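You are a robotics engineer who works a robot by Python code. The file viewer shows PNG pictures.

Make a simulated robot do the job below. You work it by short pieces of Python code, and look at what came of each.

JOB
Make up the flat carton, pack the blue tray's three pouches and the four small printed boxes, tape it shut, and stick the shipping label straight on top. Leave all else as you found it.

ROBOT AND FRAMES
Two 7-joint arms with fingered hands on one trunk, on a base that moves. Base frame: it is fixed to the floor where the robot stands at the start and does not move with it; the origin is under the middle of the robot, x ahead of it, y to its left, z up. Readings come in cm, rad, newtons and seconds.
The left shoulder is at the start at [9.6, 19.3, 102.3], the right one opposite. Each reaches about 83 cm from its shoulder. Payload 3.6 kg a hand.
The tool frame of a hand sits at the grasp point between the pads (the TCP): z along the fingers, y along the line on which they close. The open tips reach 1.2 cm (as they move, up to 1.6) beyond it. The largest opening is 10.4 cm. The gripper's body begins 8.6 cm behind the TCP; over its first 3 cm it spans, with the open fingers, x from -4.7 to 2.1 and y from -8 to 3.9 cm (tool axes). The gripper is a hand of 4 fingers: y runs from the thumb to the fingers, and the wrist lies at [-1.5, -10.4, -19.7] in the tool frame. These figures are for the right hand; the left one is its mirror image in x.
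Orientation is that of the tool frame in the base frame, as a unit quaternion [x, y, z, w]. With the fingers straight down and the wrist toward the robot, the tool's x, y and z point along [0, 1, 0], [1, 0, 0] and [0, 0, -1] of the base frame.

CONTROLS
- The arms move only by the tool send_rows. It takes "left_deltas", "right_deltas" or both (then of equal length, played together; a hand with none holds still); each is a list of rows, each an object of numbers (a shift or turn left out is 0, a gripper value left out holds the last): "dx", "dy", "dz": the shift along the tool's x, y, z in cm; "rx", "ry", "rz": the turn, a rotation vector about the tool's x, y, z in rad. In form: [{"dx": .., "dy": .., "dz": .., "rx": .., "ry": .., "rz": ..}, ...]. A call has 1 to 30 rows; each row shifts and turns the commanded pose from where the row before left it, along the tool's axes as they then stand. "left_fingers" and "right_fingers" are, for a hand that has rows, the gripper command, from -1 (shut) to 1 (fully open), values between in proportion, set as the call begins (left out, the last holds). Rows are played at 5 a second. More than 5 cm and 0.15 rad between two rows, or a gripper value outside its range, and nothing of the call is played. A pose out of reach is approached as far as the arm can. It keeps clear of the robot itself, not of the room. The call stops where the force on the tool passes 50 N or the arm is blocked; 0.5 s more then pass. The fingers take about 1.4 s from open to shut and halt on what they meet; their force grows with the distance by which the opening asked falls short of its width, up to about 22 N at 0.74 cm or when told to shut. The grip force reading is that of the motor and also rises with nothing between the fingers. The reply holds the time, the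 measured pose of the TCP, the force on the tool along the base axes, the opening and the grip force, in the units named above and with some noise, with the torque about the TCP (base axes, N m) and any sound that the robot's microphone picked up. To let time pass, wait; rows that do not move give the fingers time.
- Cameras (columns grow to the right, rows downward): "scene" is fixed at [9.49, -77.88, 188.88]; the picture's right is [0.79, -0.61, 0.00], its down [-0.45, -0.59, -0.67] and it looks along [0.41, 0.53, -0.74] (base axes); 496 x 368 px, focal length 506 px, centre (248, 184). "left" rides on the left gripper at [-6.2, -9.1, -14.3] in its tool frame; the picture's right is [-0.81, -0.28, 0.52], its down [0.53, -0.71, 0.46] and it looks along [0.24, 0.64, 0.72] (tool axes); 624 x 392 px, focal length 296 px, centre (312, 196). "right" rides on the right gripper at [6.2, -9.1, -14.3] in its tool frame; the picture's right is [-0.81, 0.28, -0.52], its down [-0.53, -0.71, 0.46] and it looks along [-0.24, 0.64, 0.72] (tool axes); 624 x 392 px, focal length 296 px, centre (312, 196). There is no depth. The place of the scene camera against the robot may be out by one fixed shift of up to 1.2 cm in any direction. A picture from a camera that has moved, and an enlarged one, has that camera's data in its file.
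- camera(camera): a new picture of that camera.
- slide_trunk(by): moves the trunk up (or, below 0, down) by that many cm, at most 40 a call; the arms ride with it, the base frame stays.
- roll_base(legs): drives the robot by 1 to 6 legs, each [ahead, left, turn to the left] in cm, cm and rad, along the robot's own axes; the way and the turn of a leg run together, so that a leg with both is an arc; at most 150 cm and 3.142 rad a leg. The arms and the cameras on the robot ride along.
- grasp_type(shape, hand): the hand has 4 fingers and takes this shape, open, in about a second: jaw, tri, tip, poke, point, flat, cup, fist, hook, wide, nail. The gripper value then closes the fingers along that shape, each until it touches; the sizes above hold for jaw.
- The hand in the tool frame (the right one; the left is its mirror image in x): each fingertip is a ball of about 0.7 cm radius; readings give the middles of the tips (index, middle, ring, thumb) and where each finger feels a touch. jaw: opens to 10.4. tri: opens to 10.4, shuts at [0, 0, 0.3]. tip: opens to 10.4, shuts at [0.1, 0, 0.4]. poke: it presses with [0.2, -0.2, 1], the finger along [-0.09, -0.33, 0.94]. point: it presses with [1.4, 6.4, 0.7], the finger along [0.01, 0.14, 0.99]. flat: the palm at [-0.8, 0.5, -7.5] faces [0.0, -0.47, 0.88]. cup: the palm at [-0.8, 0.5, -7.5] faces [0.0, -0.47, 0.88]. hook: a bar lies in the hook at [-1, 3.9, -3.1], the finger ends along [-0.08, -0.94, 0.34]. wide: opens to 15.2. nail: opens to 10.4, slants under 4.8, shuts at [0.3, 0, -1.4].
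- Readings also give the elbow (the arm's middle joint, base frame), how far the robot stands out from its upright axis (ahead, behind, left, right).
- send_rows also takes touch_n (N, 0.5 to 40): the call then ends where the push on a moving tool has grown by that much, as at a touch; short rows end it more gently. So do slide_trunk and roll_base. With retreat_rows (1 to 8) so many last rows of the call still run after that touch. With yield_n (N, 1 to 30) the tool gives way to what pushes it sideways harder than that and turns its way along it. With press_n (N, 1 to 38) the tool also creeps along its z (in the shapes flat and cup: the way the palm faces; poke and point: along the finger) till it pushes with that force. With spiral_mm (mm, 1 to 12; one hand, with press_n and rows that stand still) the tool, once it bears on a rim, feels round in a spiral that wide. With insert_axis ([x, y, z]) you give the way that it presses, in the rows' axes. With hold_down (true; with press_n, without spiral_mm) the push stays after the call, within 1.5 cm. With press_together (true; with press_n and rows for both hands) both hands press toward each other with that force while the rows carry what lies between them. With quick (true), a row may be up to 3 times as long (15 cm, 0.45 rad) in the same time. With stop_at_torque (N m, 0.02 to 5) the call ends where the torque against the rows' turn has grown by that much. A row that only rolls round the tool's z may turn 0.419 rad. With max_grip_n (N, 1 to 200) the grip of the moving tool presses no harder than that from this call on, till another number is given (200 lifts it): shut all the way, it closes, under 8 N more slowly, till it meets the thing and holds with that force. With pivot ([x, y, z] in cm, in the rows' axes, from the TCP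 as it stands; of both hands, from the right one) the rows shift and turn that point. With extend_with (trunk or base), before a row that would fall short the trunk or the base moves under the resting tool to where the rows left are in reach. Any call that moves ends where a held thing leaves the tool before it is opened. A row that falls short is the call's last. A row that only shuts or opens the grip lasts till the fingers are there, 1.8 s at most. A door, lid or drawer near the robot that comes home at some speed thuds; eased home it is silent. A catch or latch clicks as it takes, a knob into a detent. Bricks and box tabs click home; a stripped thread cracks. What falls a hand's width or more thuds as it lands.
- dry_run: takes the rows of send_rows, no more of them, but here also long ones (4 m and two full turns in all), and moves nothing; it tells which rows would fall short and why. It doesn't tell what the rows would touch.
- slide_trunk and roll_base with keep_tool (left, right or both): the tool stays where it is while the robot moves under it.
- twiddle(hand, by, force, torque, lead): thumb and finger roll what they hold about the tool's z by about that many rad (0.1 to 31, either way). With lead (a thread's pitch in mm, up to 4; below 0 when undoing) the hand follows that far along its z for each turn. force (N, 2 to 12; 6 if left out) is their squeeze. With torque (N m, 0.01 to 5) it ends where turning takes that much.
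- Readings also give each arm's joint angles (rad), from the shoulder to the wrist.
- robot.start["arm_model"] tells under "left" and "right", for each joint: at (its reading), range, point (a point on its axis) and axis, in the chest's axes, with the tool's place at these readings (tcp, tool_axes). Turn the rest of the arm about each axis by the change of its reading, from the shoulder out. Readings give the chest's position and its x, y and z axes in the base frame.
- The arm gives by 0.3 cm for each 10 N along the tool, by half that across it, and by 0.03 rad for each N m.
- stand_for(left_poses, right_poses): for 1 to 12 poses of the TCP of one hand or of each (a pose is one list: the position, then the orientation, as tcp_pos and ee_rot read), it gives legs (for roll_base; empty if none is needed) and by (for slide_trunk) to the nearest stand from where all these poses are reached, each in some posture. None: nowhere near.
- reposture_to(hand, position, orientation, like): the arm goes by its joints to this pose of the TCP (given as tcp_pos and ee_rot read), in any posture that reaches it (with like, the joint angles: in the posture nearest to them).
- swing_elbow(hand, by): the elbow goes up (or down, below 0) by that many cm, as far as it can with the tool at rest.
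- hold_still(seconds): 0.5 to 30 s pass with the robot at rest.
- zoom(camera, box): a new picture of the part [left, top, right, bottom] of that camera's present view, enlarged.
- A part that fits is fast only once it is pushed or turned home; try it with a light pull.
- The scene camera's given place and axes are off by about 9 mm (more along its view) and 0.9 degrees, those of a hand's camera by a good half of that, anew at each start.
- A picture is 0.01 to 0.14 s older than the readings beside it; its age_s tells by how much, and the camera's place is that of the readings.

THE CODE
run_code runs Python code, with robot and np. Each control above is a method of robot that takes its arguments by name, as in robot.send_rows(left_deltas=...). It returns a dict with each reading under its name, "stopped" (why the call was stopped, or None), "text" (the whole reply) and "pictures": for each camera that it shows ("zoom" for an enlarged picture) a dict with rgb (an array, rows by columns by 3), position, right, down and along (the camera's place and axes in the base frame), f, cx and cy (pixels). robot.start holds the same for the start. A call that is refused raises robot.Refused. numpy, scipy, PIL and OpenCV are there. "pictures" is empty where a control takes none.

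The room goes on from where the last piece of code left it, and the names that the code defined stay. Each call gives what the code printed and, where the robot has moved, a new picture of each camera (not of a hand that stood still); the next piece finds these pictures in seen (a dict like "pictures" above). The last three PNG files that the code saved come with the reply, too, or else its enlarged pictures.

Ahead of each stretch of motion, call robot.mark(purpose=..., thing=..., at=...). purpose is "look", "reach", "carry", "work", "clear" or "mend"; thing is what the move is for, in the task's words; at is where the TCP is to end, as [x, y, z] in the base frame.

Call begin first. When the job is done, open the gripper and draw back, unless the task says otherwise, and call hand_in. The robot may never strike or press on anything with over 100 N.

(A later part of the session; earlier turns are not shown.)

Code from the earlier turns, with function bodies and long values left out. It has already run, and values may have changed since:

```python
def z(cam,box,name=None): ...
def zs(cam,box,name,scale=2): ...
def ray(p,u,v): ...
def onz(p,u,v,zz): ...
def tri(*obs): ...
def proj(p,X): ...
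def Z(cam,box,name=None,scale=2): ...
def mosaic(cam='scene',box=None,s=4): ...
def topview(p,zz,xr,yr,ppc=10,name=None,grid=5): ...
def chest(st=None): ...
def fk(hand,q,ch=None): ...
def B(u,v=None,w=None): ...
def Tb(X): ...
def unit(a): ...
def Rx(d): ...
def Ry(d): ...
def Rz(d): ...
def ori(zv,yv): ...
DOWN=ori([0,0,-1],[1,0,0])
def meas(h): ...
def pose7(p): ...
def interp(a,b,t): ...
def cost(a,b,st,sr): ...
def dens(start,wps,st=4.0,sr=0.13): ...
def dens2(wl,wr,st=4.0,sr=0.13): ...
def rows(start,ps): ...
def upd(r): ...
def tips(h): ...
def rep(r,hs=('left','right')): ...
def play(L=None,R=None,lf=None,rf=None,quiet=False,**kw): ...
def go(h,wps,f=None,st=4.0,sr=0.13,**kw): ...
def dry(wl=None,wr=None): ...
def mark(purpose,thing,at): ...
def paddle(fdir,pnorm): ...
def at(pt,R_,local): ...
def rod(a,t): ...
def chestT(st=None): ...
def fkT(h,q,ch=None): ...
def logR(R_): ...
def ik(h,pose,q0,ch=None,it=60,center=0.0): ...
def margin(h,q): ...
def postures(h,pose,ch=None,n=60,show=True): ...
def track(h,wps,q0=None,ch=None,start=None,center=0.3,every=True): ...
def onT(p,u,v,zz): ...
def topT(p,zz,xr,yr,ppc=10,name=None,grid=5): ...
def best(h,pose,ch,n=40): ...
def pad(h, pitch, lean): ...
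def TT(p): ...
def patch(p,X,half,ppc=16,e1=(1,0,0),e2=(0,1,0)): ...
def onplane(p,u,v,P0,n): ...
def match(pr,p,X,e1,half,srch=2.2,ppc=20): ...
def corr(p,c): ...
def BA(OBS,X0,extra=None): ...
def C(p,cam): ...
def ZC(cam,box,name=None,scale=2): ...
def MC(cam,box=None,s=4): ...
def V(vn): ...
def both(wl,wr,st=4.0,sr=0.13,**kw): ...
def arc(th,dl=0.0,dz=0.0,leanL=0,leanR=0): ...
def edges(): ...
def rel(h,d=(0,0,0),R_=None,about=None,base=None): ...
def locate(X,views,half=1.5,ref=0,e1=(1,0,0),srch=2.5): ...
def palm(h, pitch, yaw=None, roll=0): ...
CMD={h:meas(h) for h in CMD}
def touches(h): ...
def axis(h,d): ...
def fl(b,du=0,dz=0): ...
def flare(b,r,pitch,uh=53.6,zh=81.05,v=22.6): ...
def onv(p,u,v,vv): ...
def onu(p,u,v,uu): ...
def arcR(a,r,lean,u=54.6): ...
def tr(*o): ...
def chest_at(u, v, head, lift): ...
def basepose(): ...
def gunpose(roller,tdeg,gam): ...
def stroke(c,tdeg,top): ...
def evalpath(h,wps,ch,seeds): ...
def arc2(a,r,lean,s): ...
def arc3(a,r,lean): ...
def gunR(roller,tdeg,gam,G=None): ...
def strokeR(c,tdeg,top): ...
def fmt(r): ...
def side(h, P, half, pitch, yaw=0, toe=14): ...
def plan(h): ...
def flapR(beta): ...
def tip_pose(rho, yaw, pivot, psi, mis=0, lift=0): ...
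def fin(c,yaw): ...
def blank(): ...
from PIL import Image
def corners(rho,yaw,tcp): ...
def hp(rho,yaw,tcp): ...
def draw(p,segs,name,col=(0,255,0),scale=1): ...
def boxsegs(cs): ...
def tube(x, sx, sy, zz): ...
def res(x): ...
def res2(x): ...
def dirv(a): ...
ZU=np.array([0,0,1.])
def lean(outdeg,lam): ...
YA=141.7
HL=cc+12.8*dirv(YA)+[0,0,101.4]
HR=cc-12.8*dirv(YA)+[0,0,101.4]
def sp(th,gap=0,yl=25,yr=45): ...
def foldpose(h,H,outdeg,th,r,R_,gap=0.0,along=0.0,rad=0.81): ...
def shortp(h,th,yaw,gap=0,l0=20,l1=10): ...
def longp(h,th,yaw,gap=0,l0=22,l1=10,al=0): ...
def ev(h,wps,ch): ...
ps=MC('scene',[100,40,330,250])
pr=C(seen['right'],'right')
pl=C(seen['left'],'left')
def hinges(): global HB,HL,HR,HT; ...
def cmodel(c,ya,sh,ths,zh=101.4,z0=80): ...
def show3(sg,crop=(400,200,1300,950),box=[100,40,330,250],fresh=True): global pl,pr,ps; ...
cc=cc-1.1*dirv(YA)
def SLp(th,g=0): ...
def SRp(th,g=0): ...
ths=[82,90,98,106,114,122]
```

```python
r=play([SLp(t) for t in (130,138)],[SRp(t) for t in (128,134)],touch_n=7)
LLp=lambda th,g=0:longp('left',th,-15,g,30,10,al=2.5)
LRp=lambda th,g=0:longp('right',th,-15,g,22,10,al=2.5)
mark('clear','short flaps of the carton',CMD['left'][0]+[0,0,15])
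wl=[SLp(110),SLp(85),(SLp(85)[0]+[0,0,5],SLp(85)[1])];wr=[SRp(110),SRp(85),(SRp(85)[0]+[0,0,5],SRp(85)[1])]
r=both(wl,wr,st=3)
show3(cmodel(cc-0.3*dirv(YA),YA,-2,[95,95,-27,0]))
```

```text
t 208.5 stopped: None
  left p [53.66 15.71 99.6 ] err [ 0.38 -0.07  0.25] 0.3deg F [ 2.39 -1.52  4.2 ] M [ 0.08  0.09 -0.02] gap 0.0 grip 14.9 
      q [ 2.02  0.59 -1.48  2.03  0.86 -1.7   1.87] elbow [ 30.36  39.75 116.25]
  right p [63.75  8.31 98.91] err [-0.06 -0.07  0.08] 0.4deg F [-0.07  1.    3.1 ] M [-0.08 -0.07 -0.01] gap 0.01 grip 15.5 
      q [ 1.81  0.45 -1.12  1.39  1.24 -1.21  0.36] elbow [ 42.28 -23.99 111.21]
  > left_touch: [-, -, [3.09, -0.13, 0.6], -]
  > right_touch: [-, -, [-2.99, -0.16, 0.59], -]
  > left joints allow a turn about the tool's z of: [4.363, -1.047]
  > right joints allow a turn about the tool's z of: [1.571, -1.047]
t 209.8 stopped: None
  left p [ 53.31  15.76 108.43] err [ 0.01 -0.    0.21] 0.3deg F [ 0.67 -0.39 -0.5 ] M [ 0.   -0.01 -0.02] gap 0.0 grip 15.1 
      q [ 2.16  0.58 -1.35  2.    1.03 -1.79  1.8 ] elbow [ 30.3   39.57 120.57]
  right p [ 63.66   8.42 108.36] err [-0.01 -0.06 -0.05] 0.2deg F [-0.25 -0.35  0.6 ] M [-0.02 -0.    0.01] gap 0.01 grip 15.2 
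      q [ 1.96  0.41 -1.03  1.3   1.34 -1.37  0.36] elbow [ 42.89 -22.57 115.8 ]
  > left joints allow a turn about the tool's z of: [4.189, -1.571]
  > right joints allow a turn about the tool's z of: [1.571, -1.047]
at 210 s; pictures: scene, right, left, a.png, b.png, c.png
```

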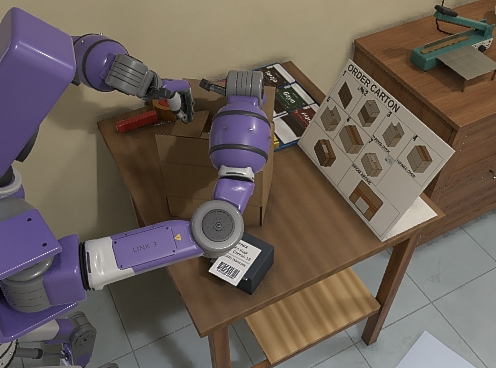

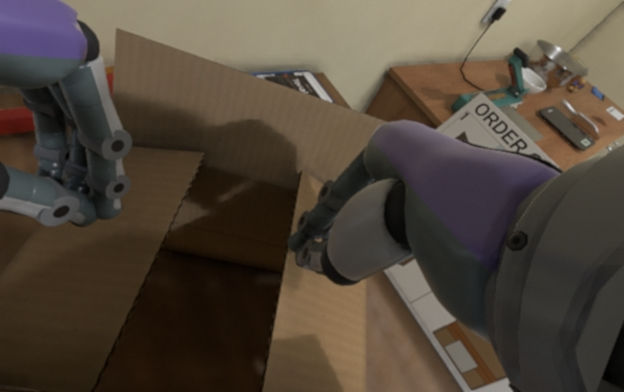

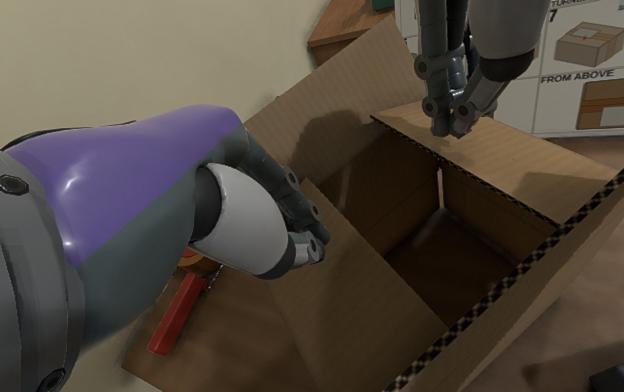

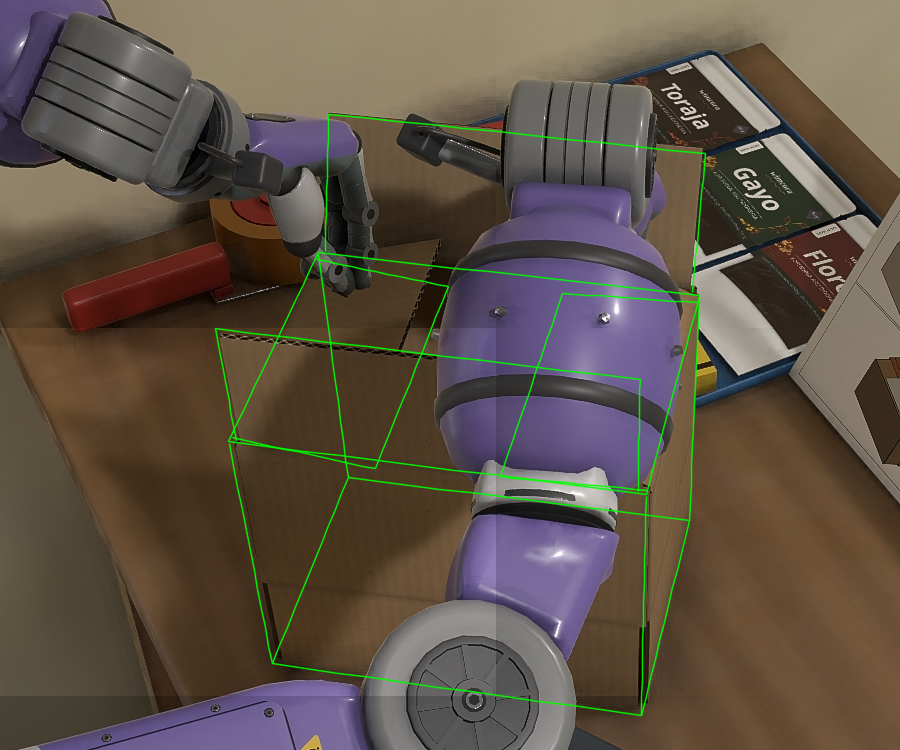

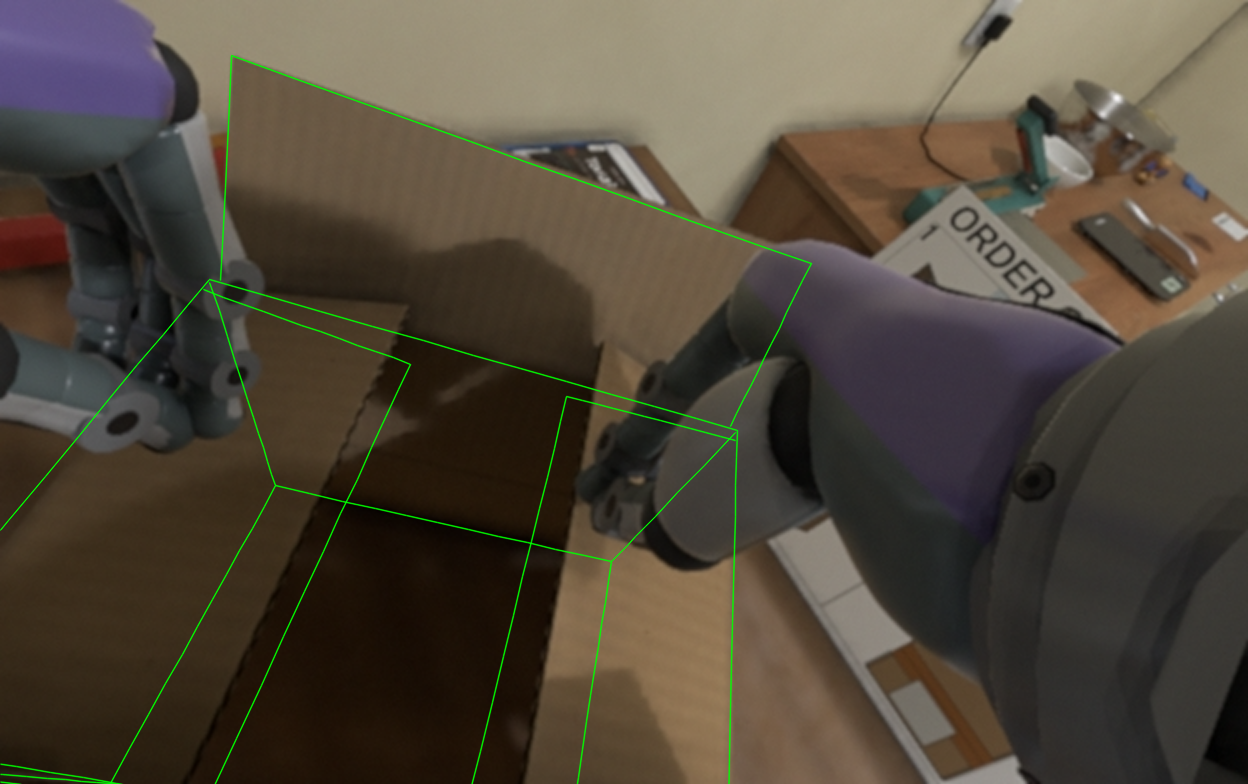

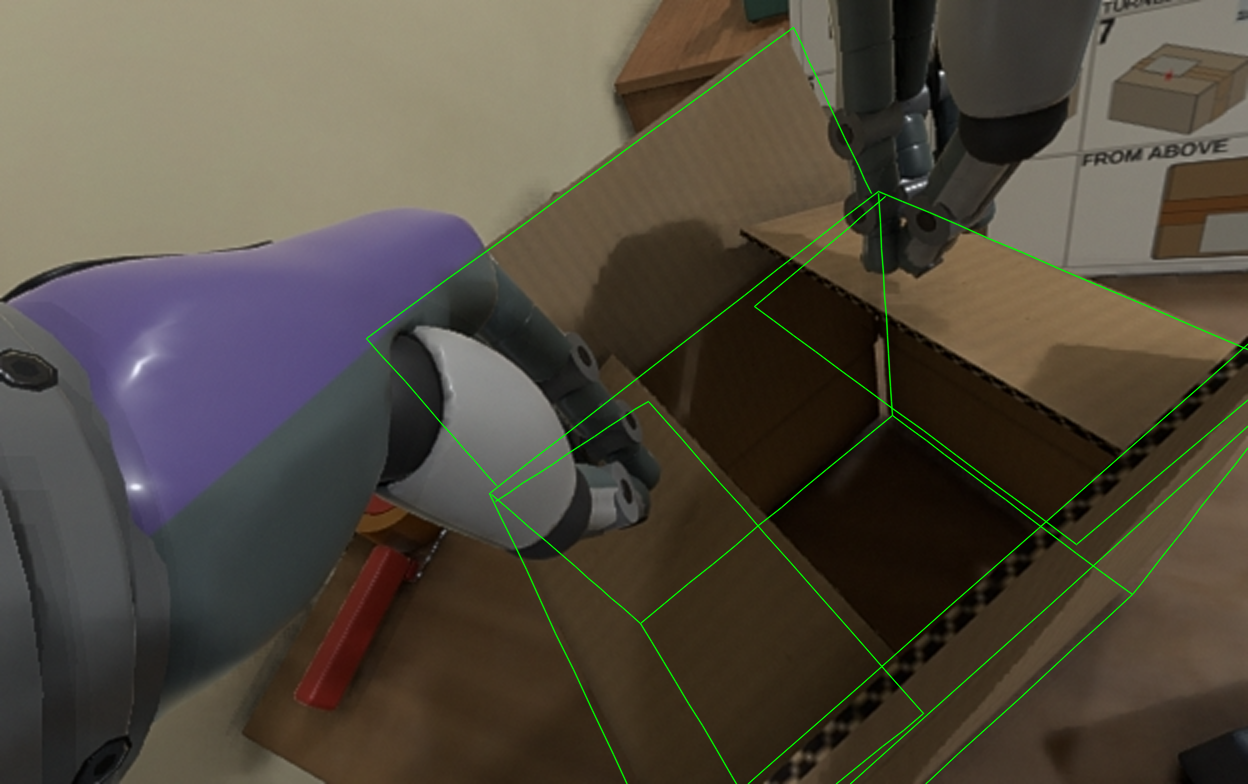

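```python
def flapcorner(c,ya,sh,k,th,s,zh=101.4):
    return cmodel(c,ya,sh,[th if i==k else None for i in range(4)],zh)[12+(0 if s<0 else 1)][1]
cc=cc-0.3*dirv(YA);hinges()
for k,p,uv in[(0,pr,(204,151.5)),(1,pl,(371,116)),(1,pr,(302,171)),(0,ps,(840,440))]:
    e=[(np.linalg.norm(np.array(proj(p,flapcorner(cc,YA,-2,k,t,1))[:2])-uv),t) for t in np.arange(55,95,0.5)];print(k,min(e))
def SLp(th,g=0,r=5.6): return foldpose('left',HL,140,th,r,lean(138,np.interp(th,[70,165],[12,0]))@Rz(38)@DOWN,g,-2.5)
def SRp(th,g=0,r=5.6): return foldpose('right',HR,320,th,r,lean(318,np.interp(th,[70,165],[14,2]))@Rz(42)@DOWN,g,2.5)
for t in(70,100,130,150,165):
    a,b=SLp(t),SRp(t);Mx=np.array([dirv(YA-90),dirv(YA),ZU])
    f=lambda p,l:(Mx@(p[0]+p[1]@np.array(l)-cc)).round(1)
    print(t,'L tcp',f(a,[0,0,0]),'ring',f(a,[2.9,0.3,0.4]),'cam',f(a,[-6.2,-9.1,-14.3]),'wrist',f(a,[1.5,-10.4,-19.7]),'knuck',f(a,[4.0,3.9,-6]))
    print(t,'R tcp',f(b,[0,0,0]),'ring',f(b,[-2.9,0.3,0.4]),'cam',f(b,[6.2,-9.1,-14.3]),'wrist',f(b,[-1.5,-10.4,-19.7]),'knuck',f(b,[-4.0,3.9,-6]))
track('left',[SLp(t) for t in(70,130,165)]);track('right',[SRp(t) for t in(70,130,165)])
```

```text
0 (np.float64(3.5629961911423873), np.float64(70.0))
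1 (np.float64(2.5738939693934717), np.float64(66.5))
1 (np.float64(3.251294740116021), np.float64(65.5))
0 (np.float64(2.660599406966547), np.float64(71.0))
70 L tcp [  1.8   7.2 104.8] ring [  2.8   9.8 103.8] cam [ -8.3   6.4 119.7] wrist [ -7.7  15.2 123.4] knuck [  6.6  11.4 110. ]
70 R tcp [  2.4  -7.2 104.8] ring [  2.2  -9.9 103.7] cam [ -5.7  -3.2 120.4] wrist [ -8.4 -11.7 123.8] knuck [  5.5 -13.1 109.5]
100 L tcp [  1.8   6.4 101.9] ring [  2.8   9.  101.1] cam [ -8.4   4.6 116.7] wrist [ -7.8  13.1 120.9] knuck [  6.6  10.2 107.4]
100 R tcp [  2.5  -6.4 102. ] ring [  2.3  -9.2 101.1] cam [ -5.6  -1.4 117.4] wrist [ -8.3  -9.6 121.4] knuck [  5.6 -12.  107.2]
130 L tcp [ 1.8  6.6 99.5] ring [ 2.8  9.3 98.9] cam [ -8.4   3.8 114.2] wrist [ -7.8  12.  118.9] knuck [  6.6  10.  105.3]
130 R tcp [ 2.5 -6.5 99.7] ring [ 2.3 -9.3 99. ] cam [ -5.6  -0.5 114.7] wrist [ -8.2  -8.4 119.3] knuck [  5.6 -11.7 105.2]
150 L tcp [ 1.8  7.3 98. ] ring [ 2.8 10.  97.5] cam [ -8.4   3.9 112.4] wrist [ -7.9  11.9 117.5] knuck [  6.6  10.5 103.9]
150 R tcp [ 2.4 -7.1 98.1] ring [  2.2 -10.   97.5] cam [ -5.6  -0.5 112.8] wrist [ -8.2  -8.2 117.7] knuck [  5.6 -12.1 103.8]
165 L tcp [ 1.9  8.2 96.9] ring [ 2.8 11.  96.5] cam [ -8.5   4.4 111.2] wrist [ -7.9  12.1 116.6] knuck [  6.6  11.2 102.9]
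165 R tcp [ 2.4 -8.  97. ] ring [  2.2 -10.9  96.5] cam [ -5.6  -0.9 111.5] wrist [ -8.1  -8.4 116.7] knuck [  5.6 -12.8 102.8]
   left [ 2.22  0.63 -1.55  1.97  1.02 -1.63  1.88] err 0.000 m 0.34 elbow [ 29.37  40.63 121.43] wrist [ 42.86  15.1  123.41]
   left [ 2.18  0.54 -1.65  1.88  1.01 -1.63  1.86] err 0.000 m 0.38 elbow [ 31.33  38.34 120.18] wrist [ 45.23  12.99 118.96]
   left [ 2.16  0.54 -1.7   1.89  1.   -1.65  1.85] err 0.000 m 0.36 elbow [ 31.39  38.37 119.47] wrist [ 45.1   13.04 116.62]
   right [ 1.95  0.35 -1.09  1.11  1.4  -1.27  0.19] err 0.000 m 0.70 elbow [ 43.17 -20.78 115.03] wrist [ 63.5   -2.13 123.83]
   right [ 1.88  0.38 -1.18  1.25  1.25 -1.18  0.28] err 0.000 m 0.77 elbow [ 42.87 -21.58 112.92] wrist [ 61.03   0.06 119.27]
   right [ 1.85  0.38 -1.21  1.25  1.17 -1.13  0.26] err 0.000 m 0.79 elbow [ 42.68 -21.74 111.86] wrist [ 61.1    0.07 116.67]
at 210 s; pictures: none, as the robot has not moved
```

```python
ey=dirv(YA);ex=dirv(YA-90)
def CP(X,Y,z): return cc+X*dirv(YA-90)+Y*dirv(YA)+z*ZU
RLp=Rz(YA-180-1)@DOWN
def SRp(th,g=0,r=5.8): return foldpose('right',HR,320,th,r,lean(318,np.interp(th,[70,165],[13,0]))@lean(52,10)@Rz(46)@DOWN,g,2.0)
wl=[(CP(-1,11.6,107),RLp)];wr=[SRp(66,1.5)]
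wl2=[(CP(-1,11.6,z),RLp) for z in(104.6,103,101.5,100,98.6,97.2)];wr2=[SRp(t) for t in(70,84,98,112,126,139)]
wl3=[(CP(-1,11.8,97.1),RLp),(CP(-1,11.9,97.0),RLp),(CP(-1,12.0,97.0),RLp),(CP(-1,12.0,97.0),RLp)];wr3=[SRp(t) for t in(145,151,157,162)]
track('left',wl+wl2[-1:]);track('right',wr+wr2[-1:]+wr3[-1:])
b=wr3[-1];print(f(b,[6.2,-9.1,-14.3]),f(b,[-1.5,-10.4,-19.7]),f(b,[-4.0,3.9,-6]))
r=dry(wl+wl2+wl3,wr+wr2+wr3)
if 'fall short' not in r['text']:
    mark('work','short flaps of the carton',wl3[-1][0])
    r=both(wl,wr,lf=0.35,sr=0.14)
    r=play(wl2,wr2,touch_n=9)
```

```text
left [ 2.    0.87 -1.18  1.95  1.52 -1.28  0.24] err 0.000 m 0.37 elbow [ 24.13  45.87 116.97] wrist [ 42.7   25.91 126.72]
   left [ 1.78  0.9  -1.23  2.    1.32 -1.12  0.23] err 0.000 m 0.51 elbow [ 22.75  46.32 112.07] wrist [ 42.7   25.91 116.92]
   right [ 2.09  0.2  -1.13  0.76  1.5  -1.44 -0.05] err 0.000 m 0.56 elbow [ 43.3  -15.87 119.15] wrist [ 66.53  -0.63 127.29]
   right [ 1.96  0.27 -1.27  1.06  1.34 -1.29  0.12] err 0.000 m 0.62 elbow [ 43.34 -18.18 115.05] wrist [ 62.93   2.56 119.99]
   right [ 1.94  0.28 -1.29  1.06  1.29 -1.26  0.11] err 0.000 m 0.68 elbow [ 43.28 -18.28 114.3 ] wrist [ 62.99   2.56 118.25]
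[ -3.9  -0.8 112.6] [ -5.   -8.4 118.2] [  6.4 -12.2 102.3]
every row is in reach
left fingertips at the last pose, as now bent (base frame): [[52.0, 9.1, 96.6], [53.1, 10.4, 96.7], [54.4, 11.4, 97.0], [52.0, 10.0, 96.8]]
right fingertips at the last pose, as now bent (base frame): [[67.1, -2.3, 96.5], [68.1, -3.8, 96.7], [69.2, -5.0, 96.9], [67.2, -3.3, 96.8]]
t 212.3 stopped: None
  left p [ 50.01  18.23 107.1 ] err [0.18 0.09 0.1 ] 0.4deg F [ 0.13 -0.18 -0.7 ] M [ 0.01  0.   -0.03] gap 6.74 grip 0.0 
      q [ 2.07  0.87 -1.25  1.93  1.55 -1.25  0.23] elbow [ 24.2   45.87 117.76]
  right p [ 67.09   8.09 106.74] err [ 0.12 -0.2  -0.05] 0.2deg F [-1.08 -0.18  0.5 ] M [ 0.01 -0.01 -0.01] gap 0.01 grip 15.2 
      q [ 2.07  0.18 -1.05  0.74  1.43 -1.48 -0.07] elbow [ 43.63 -15.5  118.27]
  > left joints allow a turn about the tool's z of: [2.793, -3.142]
  > right joints allow a turn about the tool's z of: [1.396, -0.175]
t 216.7 stopped: None
  left p [49.97 18.34 97.46] err [0.14 0.21 0.26] 0.1deg F [ 0.63 -1.31  2.7 ] M [-0.07 -0.07 -0.05] gap 6.81 grip 0.1 
      q [ 1.9   0.92 -1.36  1.99  1.37 -1.05  0.24] elbow [ 22.94  46.58 113.8 ]
  right p [65.91  9.31 99.04] err [-0.02  0.14  0.21] 0.6deg F [-1.01  1.15  3.8 ] M [-0.11 -0.09 -0.03] gap 0.01 grip 15.5 
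      q [ 1.94  0.26 -1.2   1.06  1.29 -1.33  0.1 ] elbow [ 43.37 -18.   114.22]
  > left_touch: [[-0.56, 3.8, 0.86], [1.31, 4.29, 1.2], -, -]
  > right_touch: [-, -, [-3.17, 0.11, 0.42], -]
  > left joints allow a turn about the tool's z of: [2.793, -2.443]
  > right joints allow a turn about the tool's z of: [1.571, -0.524]
at 217 s; pictures: scene, right, left
```

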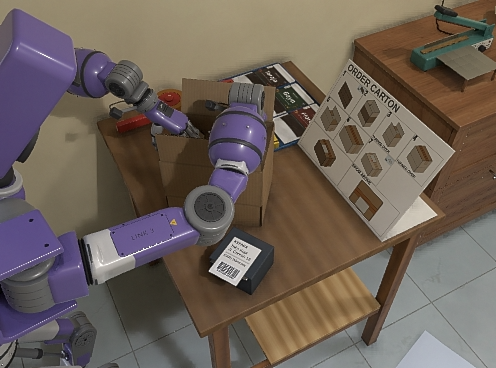

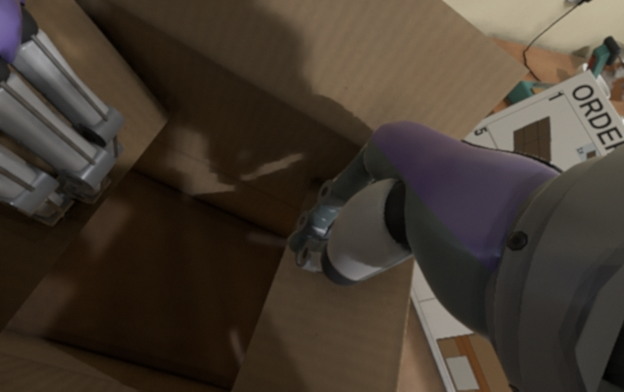

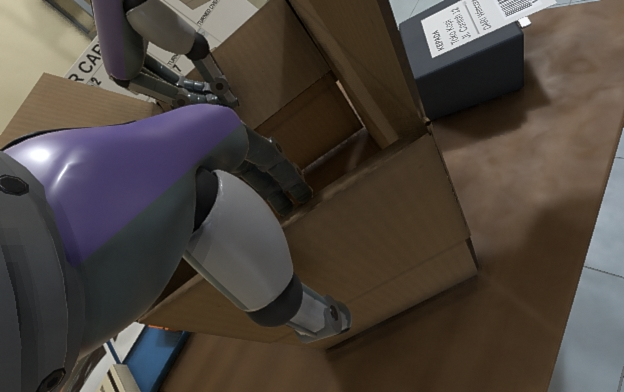

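```python
r=play(wl3+[wl3[-1]],wr3+[wr3[-1]],lf=-0.58,touch_n=7,max_grip_n=9)
show3(cmodel(cc,YA,-2,[155,158,-27,0]))
```

```text
t 218.3 stopped: None
  left p [49.89 18.38 97.18] err [ 0.38 -0.    0.18] 0.1deg F [ 2.63 -0.57  1.  ] M [-0.03 -0.08 -0.01] gap 5.57 grip 5.1 
      q [ 1.89  0.92 -1.36  2.    1.36 -1.05  0.24] elbow [ 22.85  46.59 113.69]
  right p [66.75  8.53 97.09] err [-0.1   0.13  0.09] 0.6deg F [-3.65  1.82  3.1 ] M [-0.07 -0.15  0.09] gap 0.01 grip 9.2 
      q [ 1.92  0.27 -1.23  1.07  1.24 -1.3   0.09] elbow [ 43.12 -17.83 113.43]
  > left_touch: [[-0.59, 3.91, 0.79], [1.13, 3.74, 0.83], [2.86, 3.59, 0.47], -]
  > right_touch: [-, -, [-3.44, 1.39, -0.93], -]
  > left joints allow a turn about the tool's z of: [2.793, -2.618]
  > right joints allow a turn about the tool's z of: [1.571, -0.524]
at 220 s; pictures: scene, right, left, a.png, b.png, c.png
```

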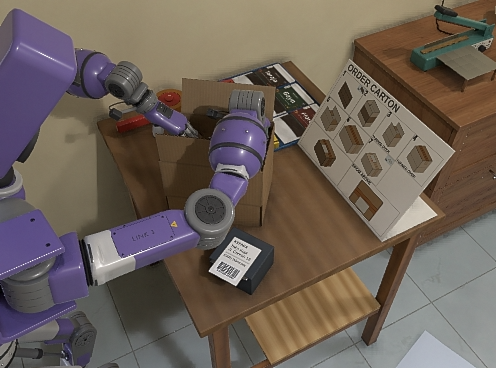

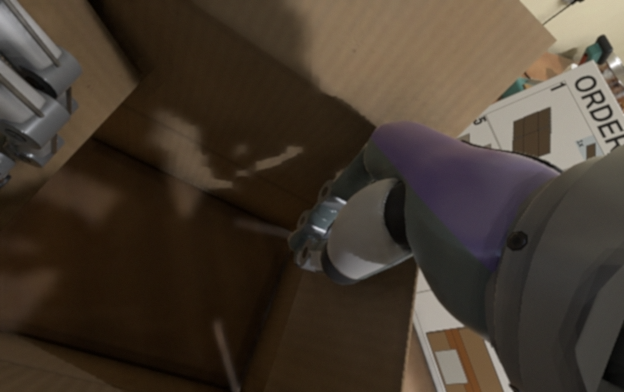

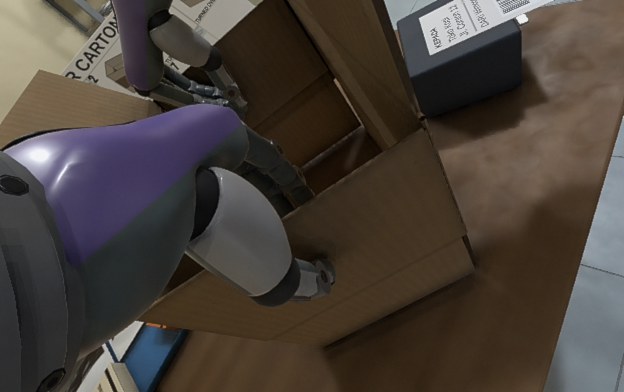

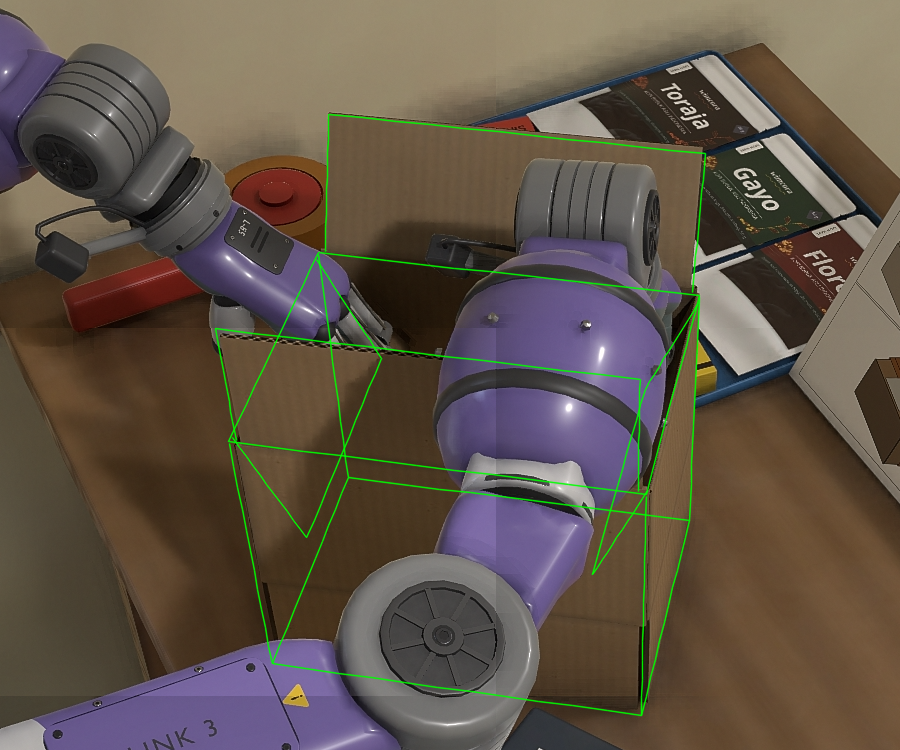

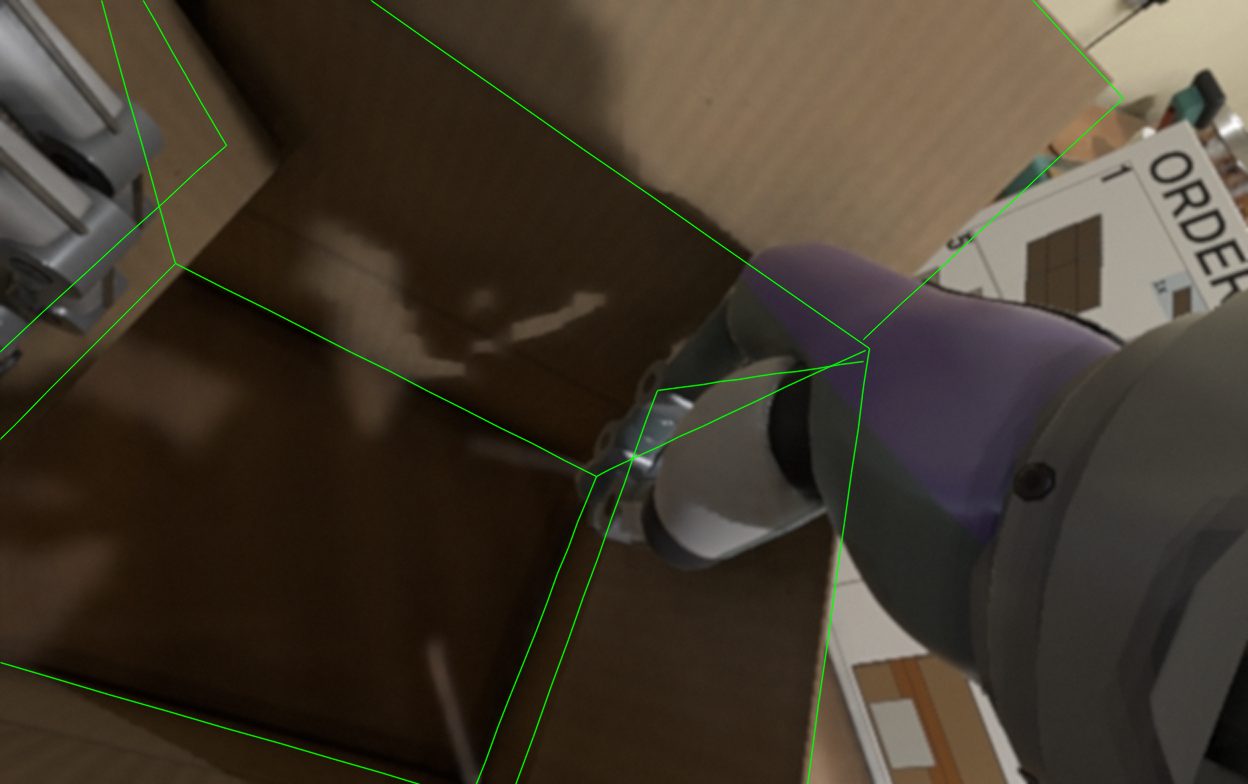

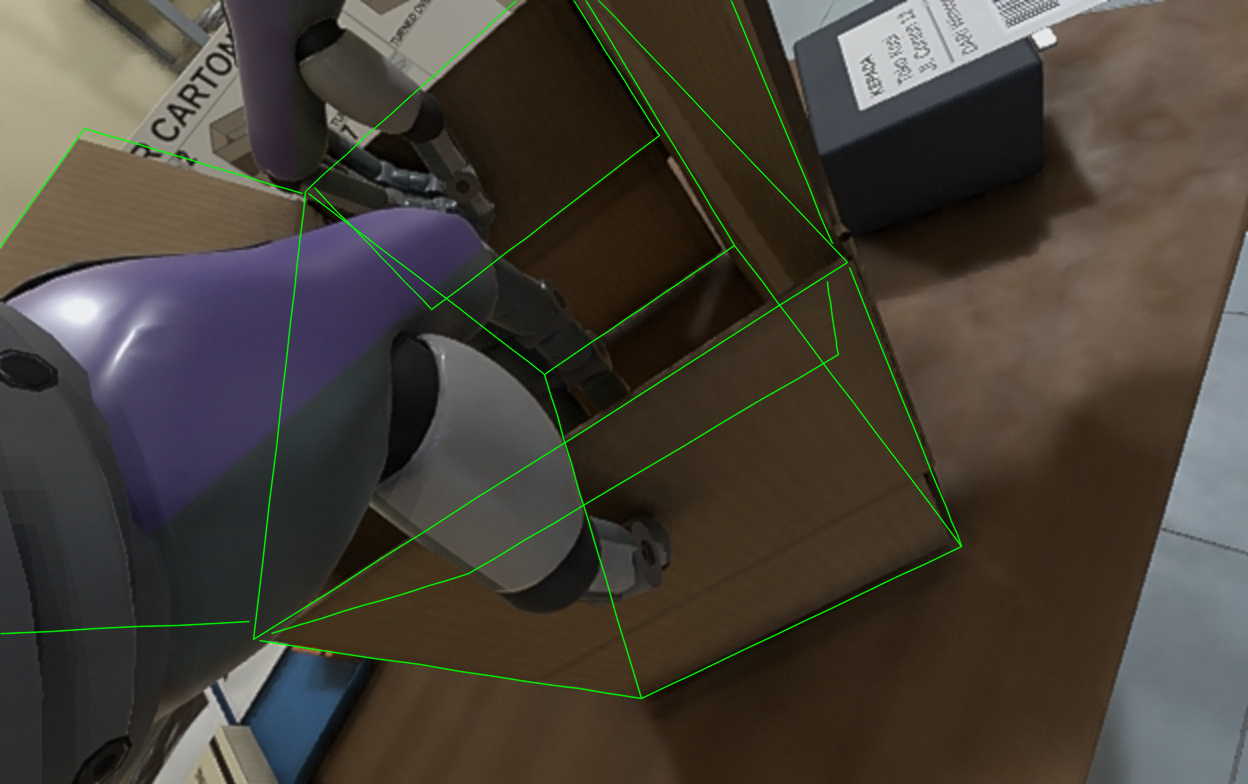

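```python
print((np.array([ex,ey,ZU])@(tips('left')-cc).T).T)
r=go('left',[(CP(-1,14.3,96.9),RLp)],st=0.8,touch_n=6)
print((np.array([ex,ey,ZU])@(tips('left')-cc).T).T);rep(r,['right'])
show3(cmodel(cc,YA,-2,[157,160,-27,0]))
```

```text
[[-1.4   7.41 96.77]
 [ 0.28  7.51 96.88]
 [ 1.95  7.73 97.14]
 [-0.76 13.89 96.92]]
t 220.4 stopped: stopped in row 2 (left hand): the held thing left the tool; the commanded pose is now the measured one
  left p [49.54 18.63 97.11] err [ 1.82 -1.17  0.21] 0.2deg F [ 2.16 -0.75  1.4 ] M [-0.04 -0.03  0.01] gap 4.29 grip 5.0 
      q [ 1.89  0.93 -1.35  2.01  1.36 -1.05  0.24] elbow [ 22.3   46.61 114.07]
  > left_touch: [[-0.58, 3.07, 0.71], [1.16, 3.08, 0.68], -, -]
  > right_touch: [-, -, [-3.49, 1.55, -0.96], -]
  > left joints allow a turn about the tool's z of: [2.793, -2.618]
  > stopped in row 2 (left hand): the held thing left the tool; the commanded pose is now the measured one
[[-1.47  8.55 96.68]
 [ 0.29  8.65 96.65]
 [ 1.86  8.65 97.14]
 [-0.87 13.62 96.9 ]]
t 220.4 stopped: stopped in row 2 (left hand): the held thing left the tool; the commanded pose is now the measured one
  right p [66.7   8.36 97.08] err [-0.15 -0.04  0.08] 0.7deg F [-2.06  2.59  1.7 ] M [-0.07 -0.08  0.01] gap 0.01 grip 8.9 
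      q [ 1.92  0.27 -1.23  1.07  1.24 -1.3   0.1 ] elbow [ 43.12 -17.83 113.43]
  > left_touch: [[-0.58, 3.07, 0.71], [1.16, 3.08, 0.68], -, -]
  > right_touch: [-, -, [-3.49, 1.55, -0.96], -]
  > left joints allow a turn about the tool's z of: [2.793, -2.618]
  > stopped in row 2 (left hand): the held thing left the tool; the commanded pose is now the measured one
at 221 s; pictures: scene, left, a.png, b.png, c.png
```

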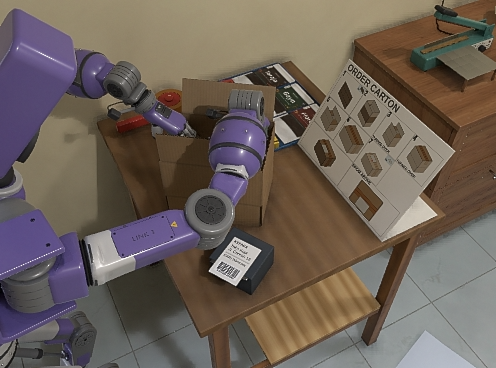

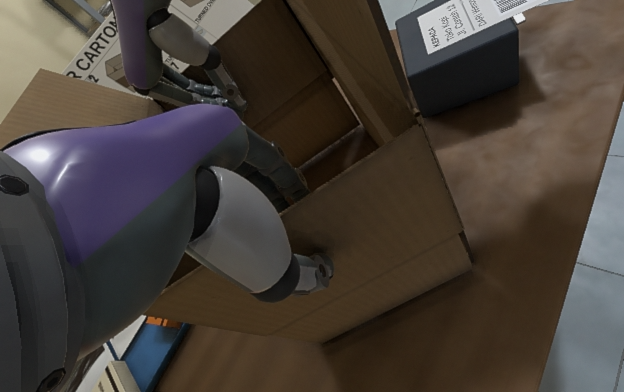

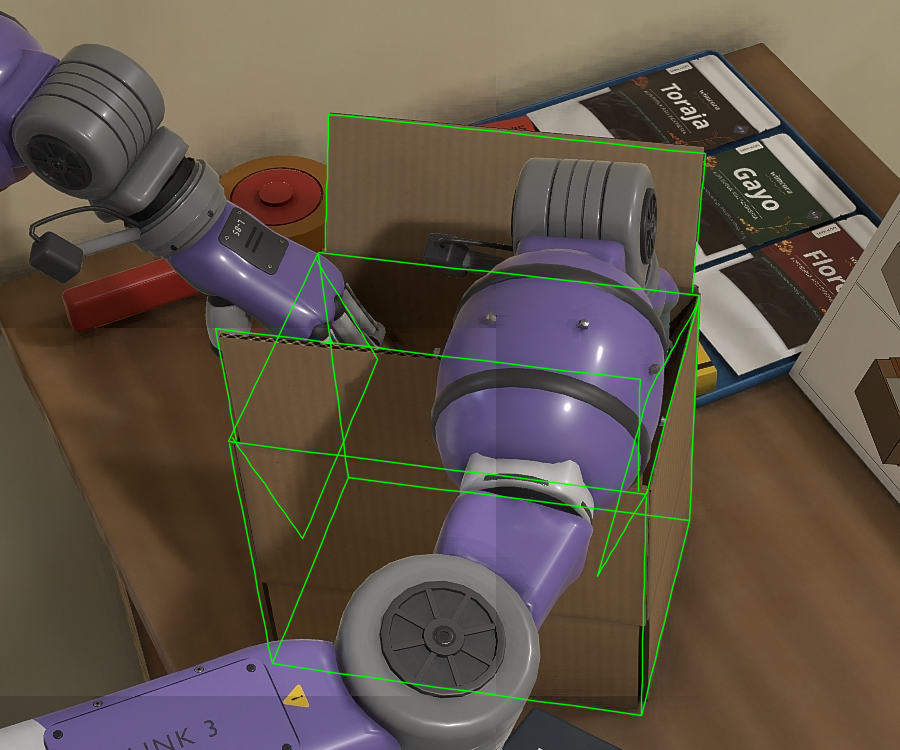

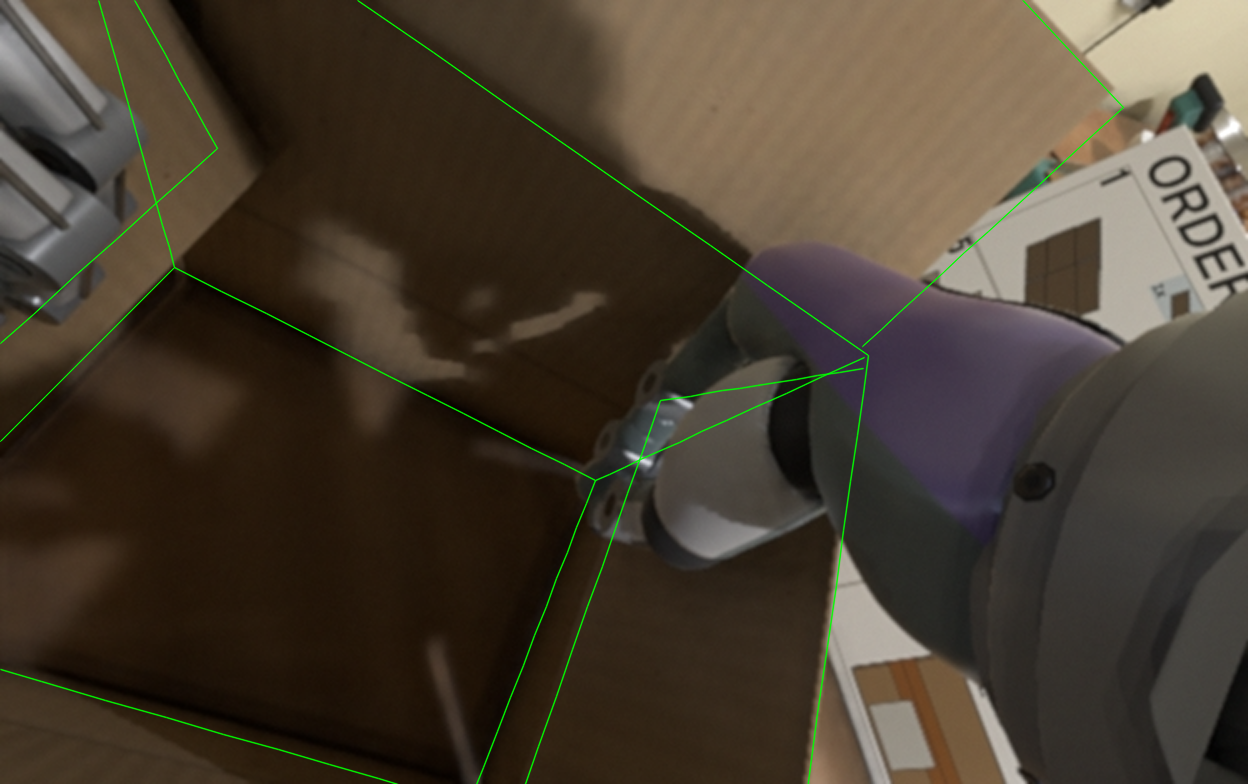

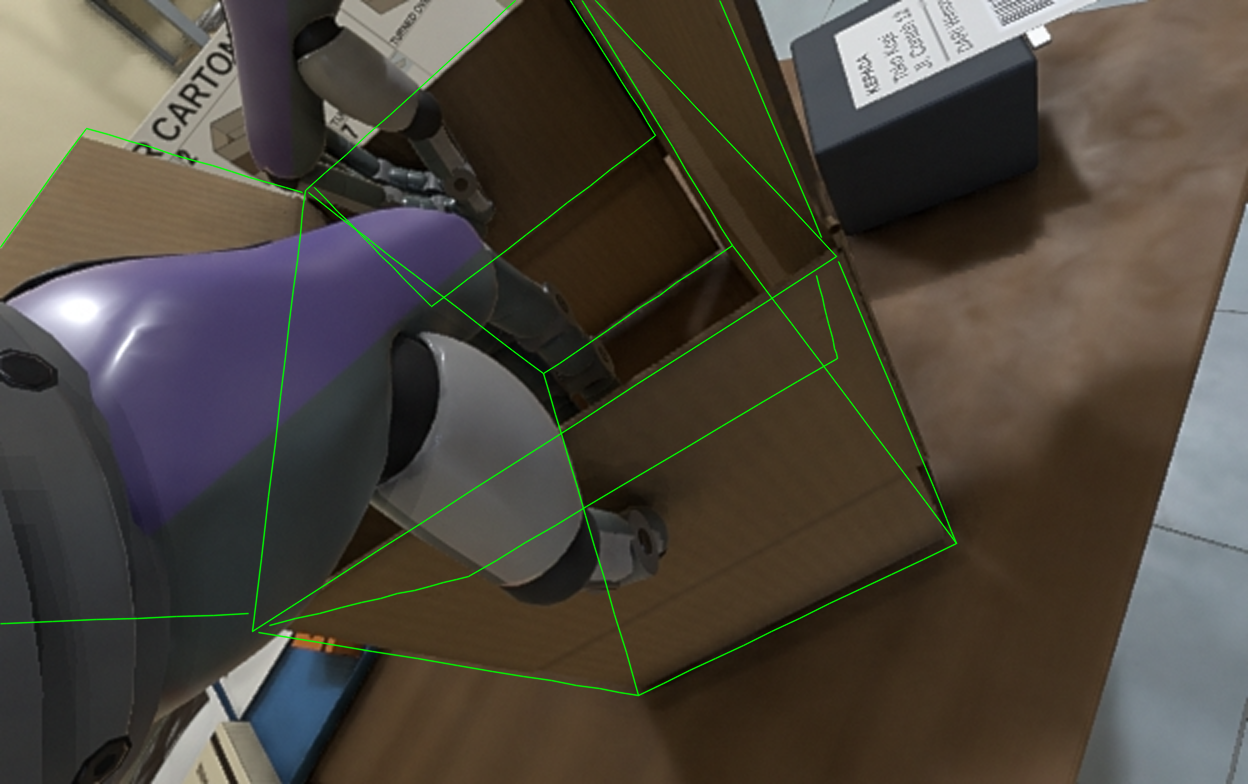

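```python
r=go('left',[(CP(-1,13.5,96.9),RLp)],st=0.5,f=-0.58)
t_=(np.array([ex,ey,ZU])@(tips('left')-cc).T).T;print(t_)
```

```text
t 221.9 stopped: stopped in row 3 (left hand): the held thing left the tool; the commanded pose is now the measured one
  left p [49.29 18.77 97.05] err [ 0.95 -0.54  0.15] 0.2deg F [ 1.99 -2.2   0.8 ] M [ 0.01 -0.06 -0.01] gap 3.71 grip 4.8 
      q [ 1.88  0.94 -1.35  2.02  1.36 -1.05  0.24] elbow [ 21.83  47.06 114.04]
  > left_touch: [[-0.61, 2.67, 0.7], [1.1, 2.72, 0.71], -, -]
  > right_touch: [-, -, [-3.51, 1.61, -0.8], -]
  > left joints allow a turn about the tool's z of: [2.967, -2.618]
  > stopped in row 3 (left hand): the held thing left the tool; the commanded pose is now the measured one
[[-1.54  9.14 96.64]
 [ 0.17  9.21 96.67]
 [ 1.8   9.15 97.08]
 [-0.8  13.68 96.8 ]]
at 222 s; pictures: scene, left
```

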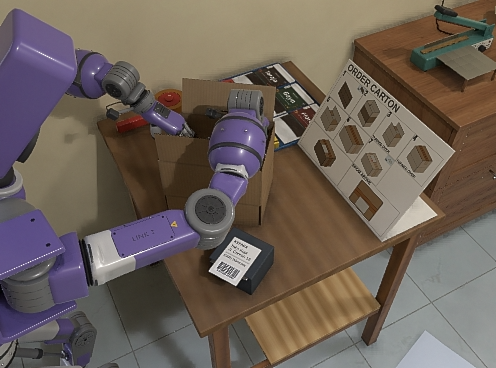

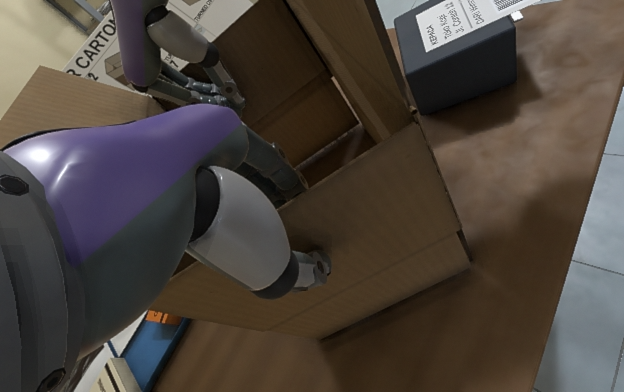

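```python
r=play(L=[CMD['left']],lf=-0.62,max_grip_n=14)
t_=(np.array([ex,ey,ZU])@(tips('left')-cc).T).T;print(t_)
```

```text
t 222.7 stopped: None
  left p [49.31 18.78 97.06] err [0.02 0.   0.01] 0.0deg F [ 1.5  -2.28  1.5 ] M [-0.04 -0.03 -0.02] gap 3.51 grip 5.1 
      q [ 1.88  0.94 -1.35  2.02  1.36 -1.05  0.24] elbow [ 21.83  47.06 114.04]
  > left_mean force: [1.72, -1.92, 0.56]
  > left_touch: [[-0.65, 2.6, 0.71], [1.11, 2.69, 0.63], -, -]
  > right_mean force: [-2.21, 2.02, 1.53]
  > right_touch: [-, -, [-3.5, 1.59, -0.76], -]
  > left joints allow a turn about the tool's z of: [2.967, -2.618]
[[-1.42  9.32 96.69]
 [ 0.19  9.2  96.68]
 [ 1.81  9.24 97.15]
 [-0.79 13.67 96.81]]
at 223 s; pictures: scene
```

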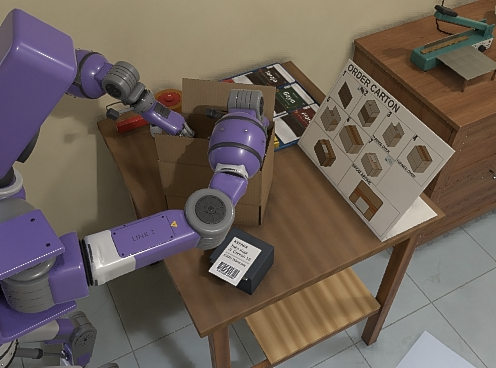

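```python
r=go('left',[rel('left',1.4*ey)],st=0.5,f=-0.3)
t_=(np.array([ex,ey,ZU])@(tips('left')-cc).T).T;print(t_);rep(r,['right'])
```

```text
t 223.8 stopped: None
  left p [48.22 19.64 97.01] err [ 0.03 -0.   -0.04] 0.2deg F [ 4.77 -3.05 -0.2 ] M [ 0.   -0.01 -0.09] gap 3.88 grip 0.1 
      q [ 1.87  0.99 -1.34  2.06  1.37 -1.05  0.24] elbow [ 20.95  47.93 113.76]
  > left_touch: [[-0.59, 2.11, 0.57], [1.09, 2.15, 0.58], [2.85, 2.16, 0.12], -]
  > right_touch: [-, -, [-3.5, 1.59, -0.97], -]
  > left joints allow a turn about the tool's z of: [2.967, -2.618]
[[-1.46 11.22 96.62]
 [ 0.3  11.13 96.71]
 [ 1.92 11.19 96.99]
 [-0.72 16.42 96.76]]
t 223.8 stopped: None
  right p [66.68  8.6  97.04] err [-0.17  0.2   0.04] 0.7deg F [-4.51  2.08 -1.1 ] M [-0.02 -0.04  0.08] gap 0.01 grip 9.3 
      q [ 1.92  0.27 -1.23  1.08  1.24 -1.3   0.1 ] elbow [ 43.12 -17.83 113.43]
  > left_touch: [[-0.59, 2.11, 0.57], [1.09, 2.15, 0.58], [2.85, 2.16, 0.12], -]
  > right_touch: [-, -, [-3.5, 1.59, -0.97], -]
  > left joints allow a turn about the tool's z of: [2.967, -2.618]
at 224 s; pictures: scene, left
```

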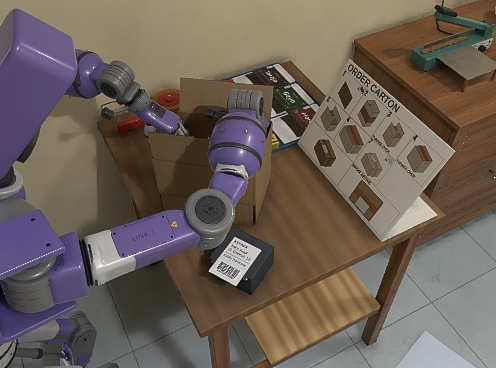

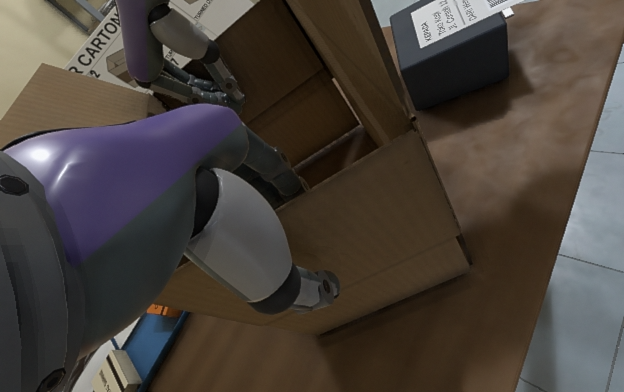

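```python
cc=cc+0.7*ey;hinges()
mark('clear','short flaps of the carton',CP(-1,12,108))
wl=[(CP(-1,12.6,97.6),RLp),(CP(-1,12.1,99),RLp),(CP(-1,11.9,101),RLp),(CP(-1,11.9,104),RLp),(CP(-1,13,108),RLp)]
wr=[SRp(150),SRp(130),SRp(108),SRp(85),(SRp(85)[0]+[0,0,4.5],SRp(85)[1])]
r=play(wl,wr,lf=0.1)
show3(cmodel(cc,YA,-2,[88,88,-27,0]))
```

```text
t 225.4 stopped: None
  left p [ 48.09  19.39 107.91] err [-0.09 -0.04 -0.09] 0.1deg F [0.02 0.51 0.2 ] M [-0.01  0.04  0.02] gap 5.67 grip 0.0 
      q [ 2.07  0.94 -1.22  2.    1.58 -1.26  0.24] elbow [ 22.49  47.41 118.11]
  right p [ 65.01   9.76 108.13] err [-0.23  0.05  0.24] 0.6deg F [ 0.03 -0.81  0.  ] M [-0.01 -0.    0.  ] gap 0.01 grip 8.6 
      q [ 2.07  0.21 -1.08  0.91  1.41 -1.49  0.06] elbow [ 43.28 -16.21 118.57]
  > left joints allow a turn about the tool's z of: [2.967, -3.142]
  > right joints allow a turn about the tool's z of: [1.396, -0.524]
at 225 s; pictures: scene, right, left, a.png, b.png, c.png
```

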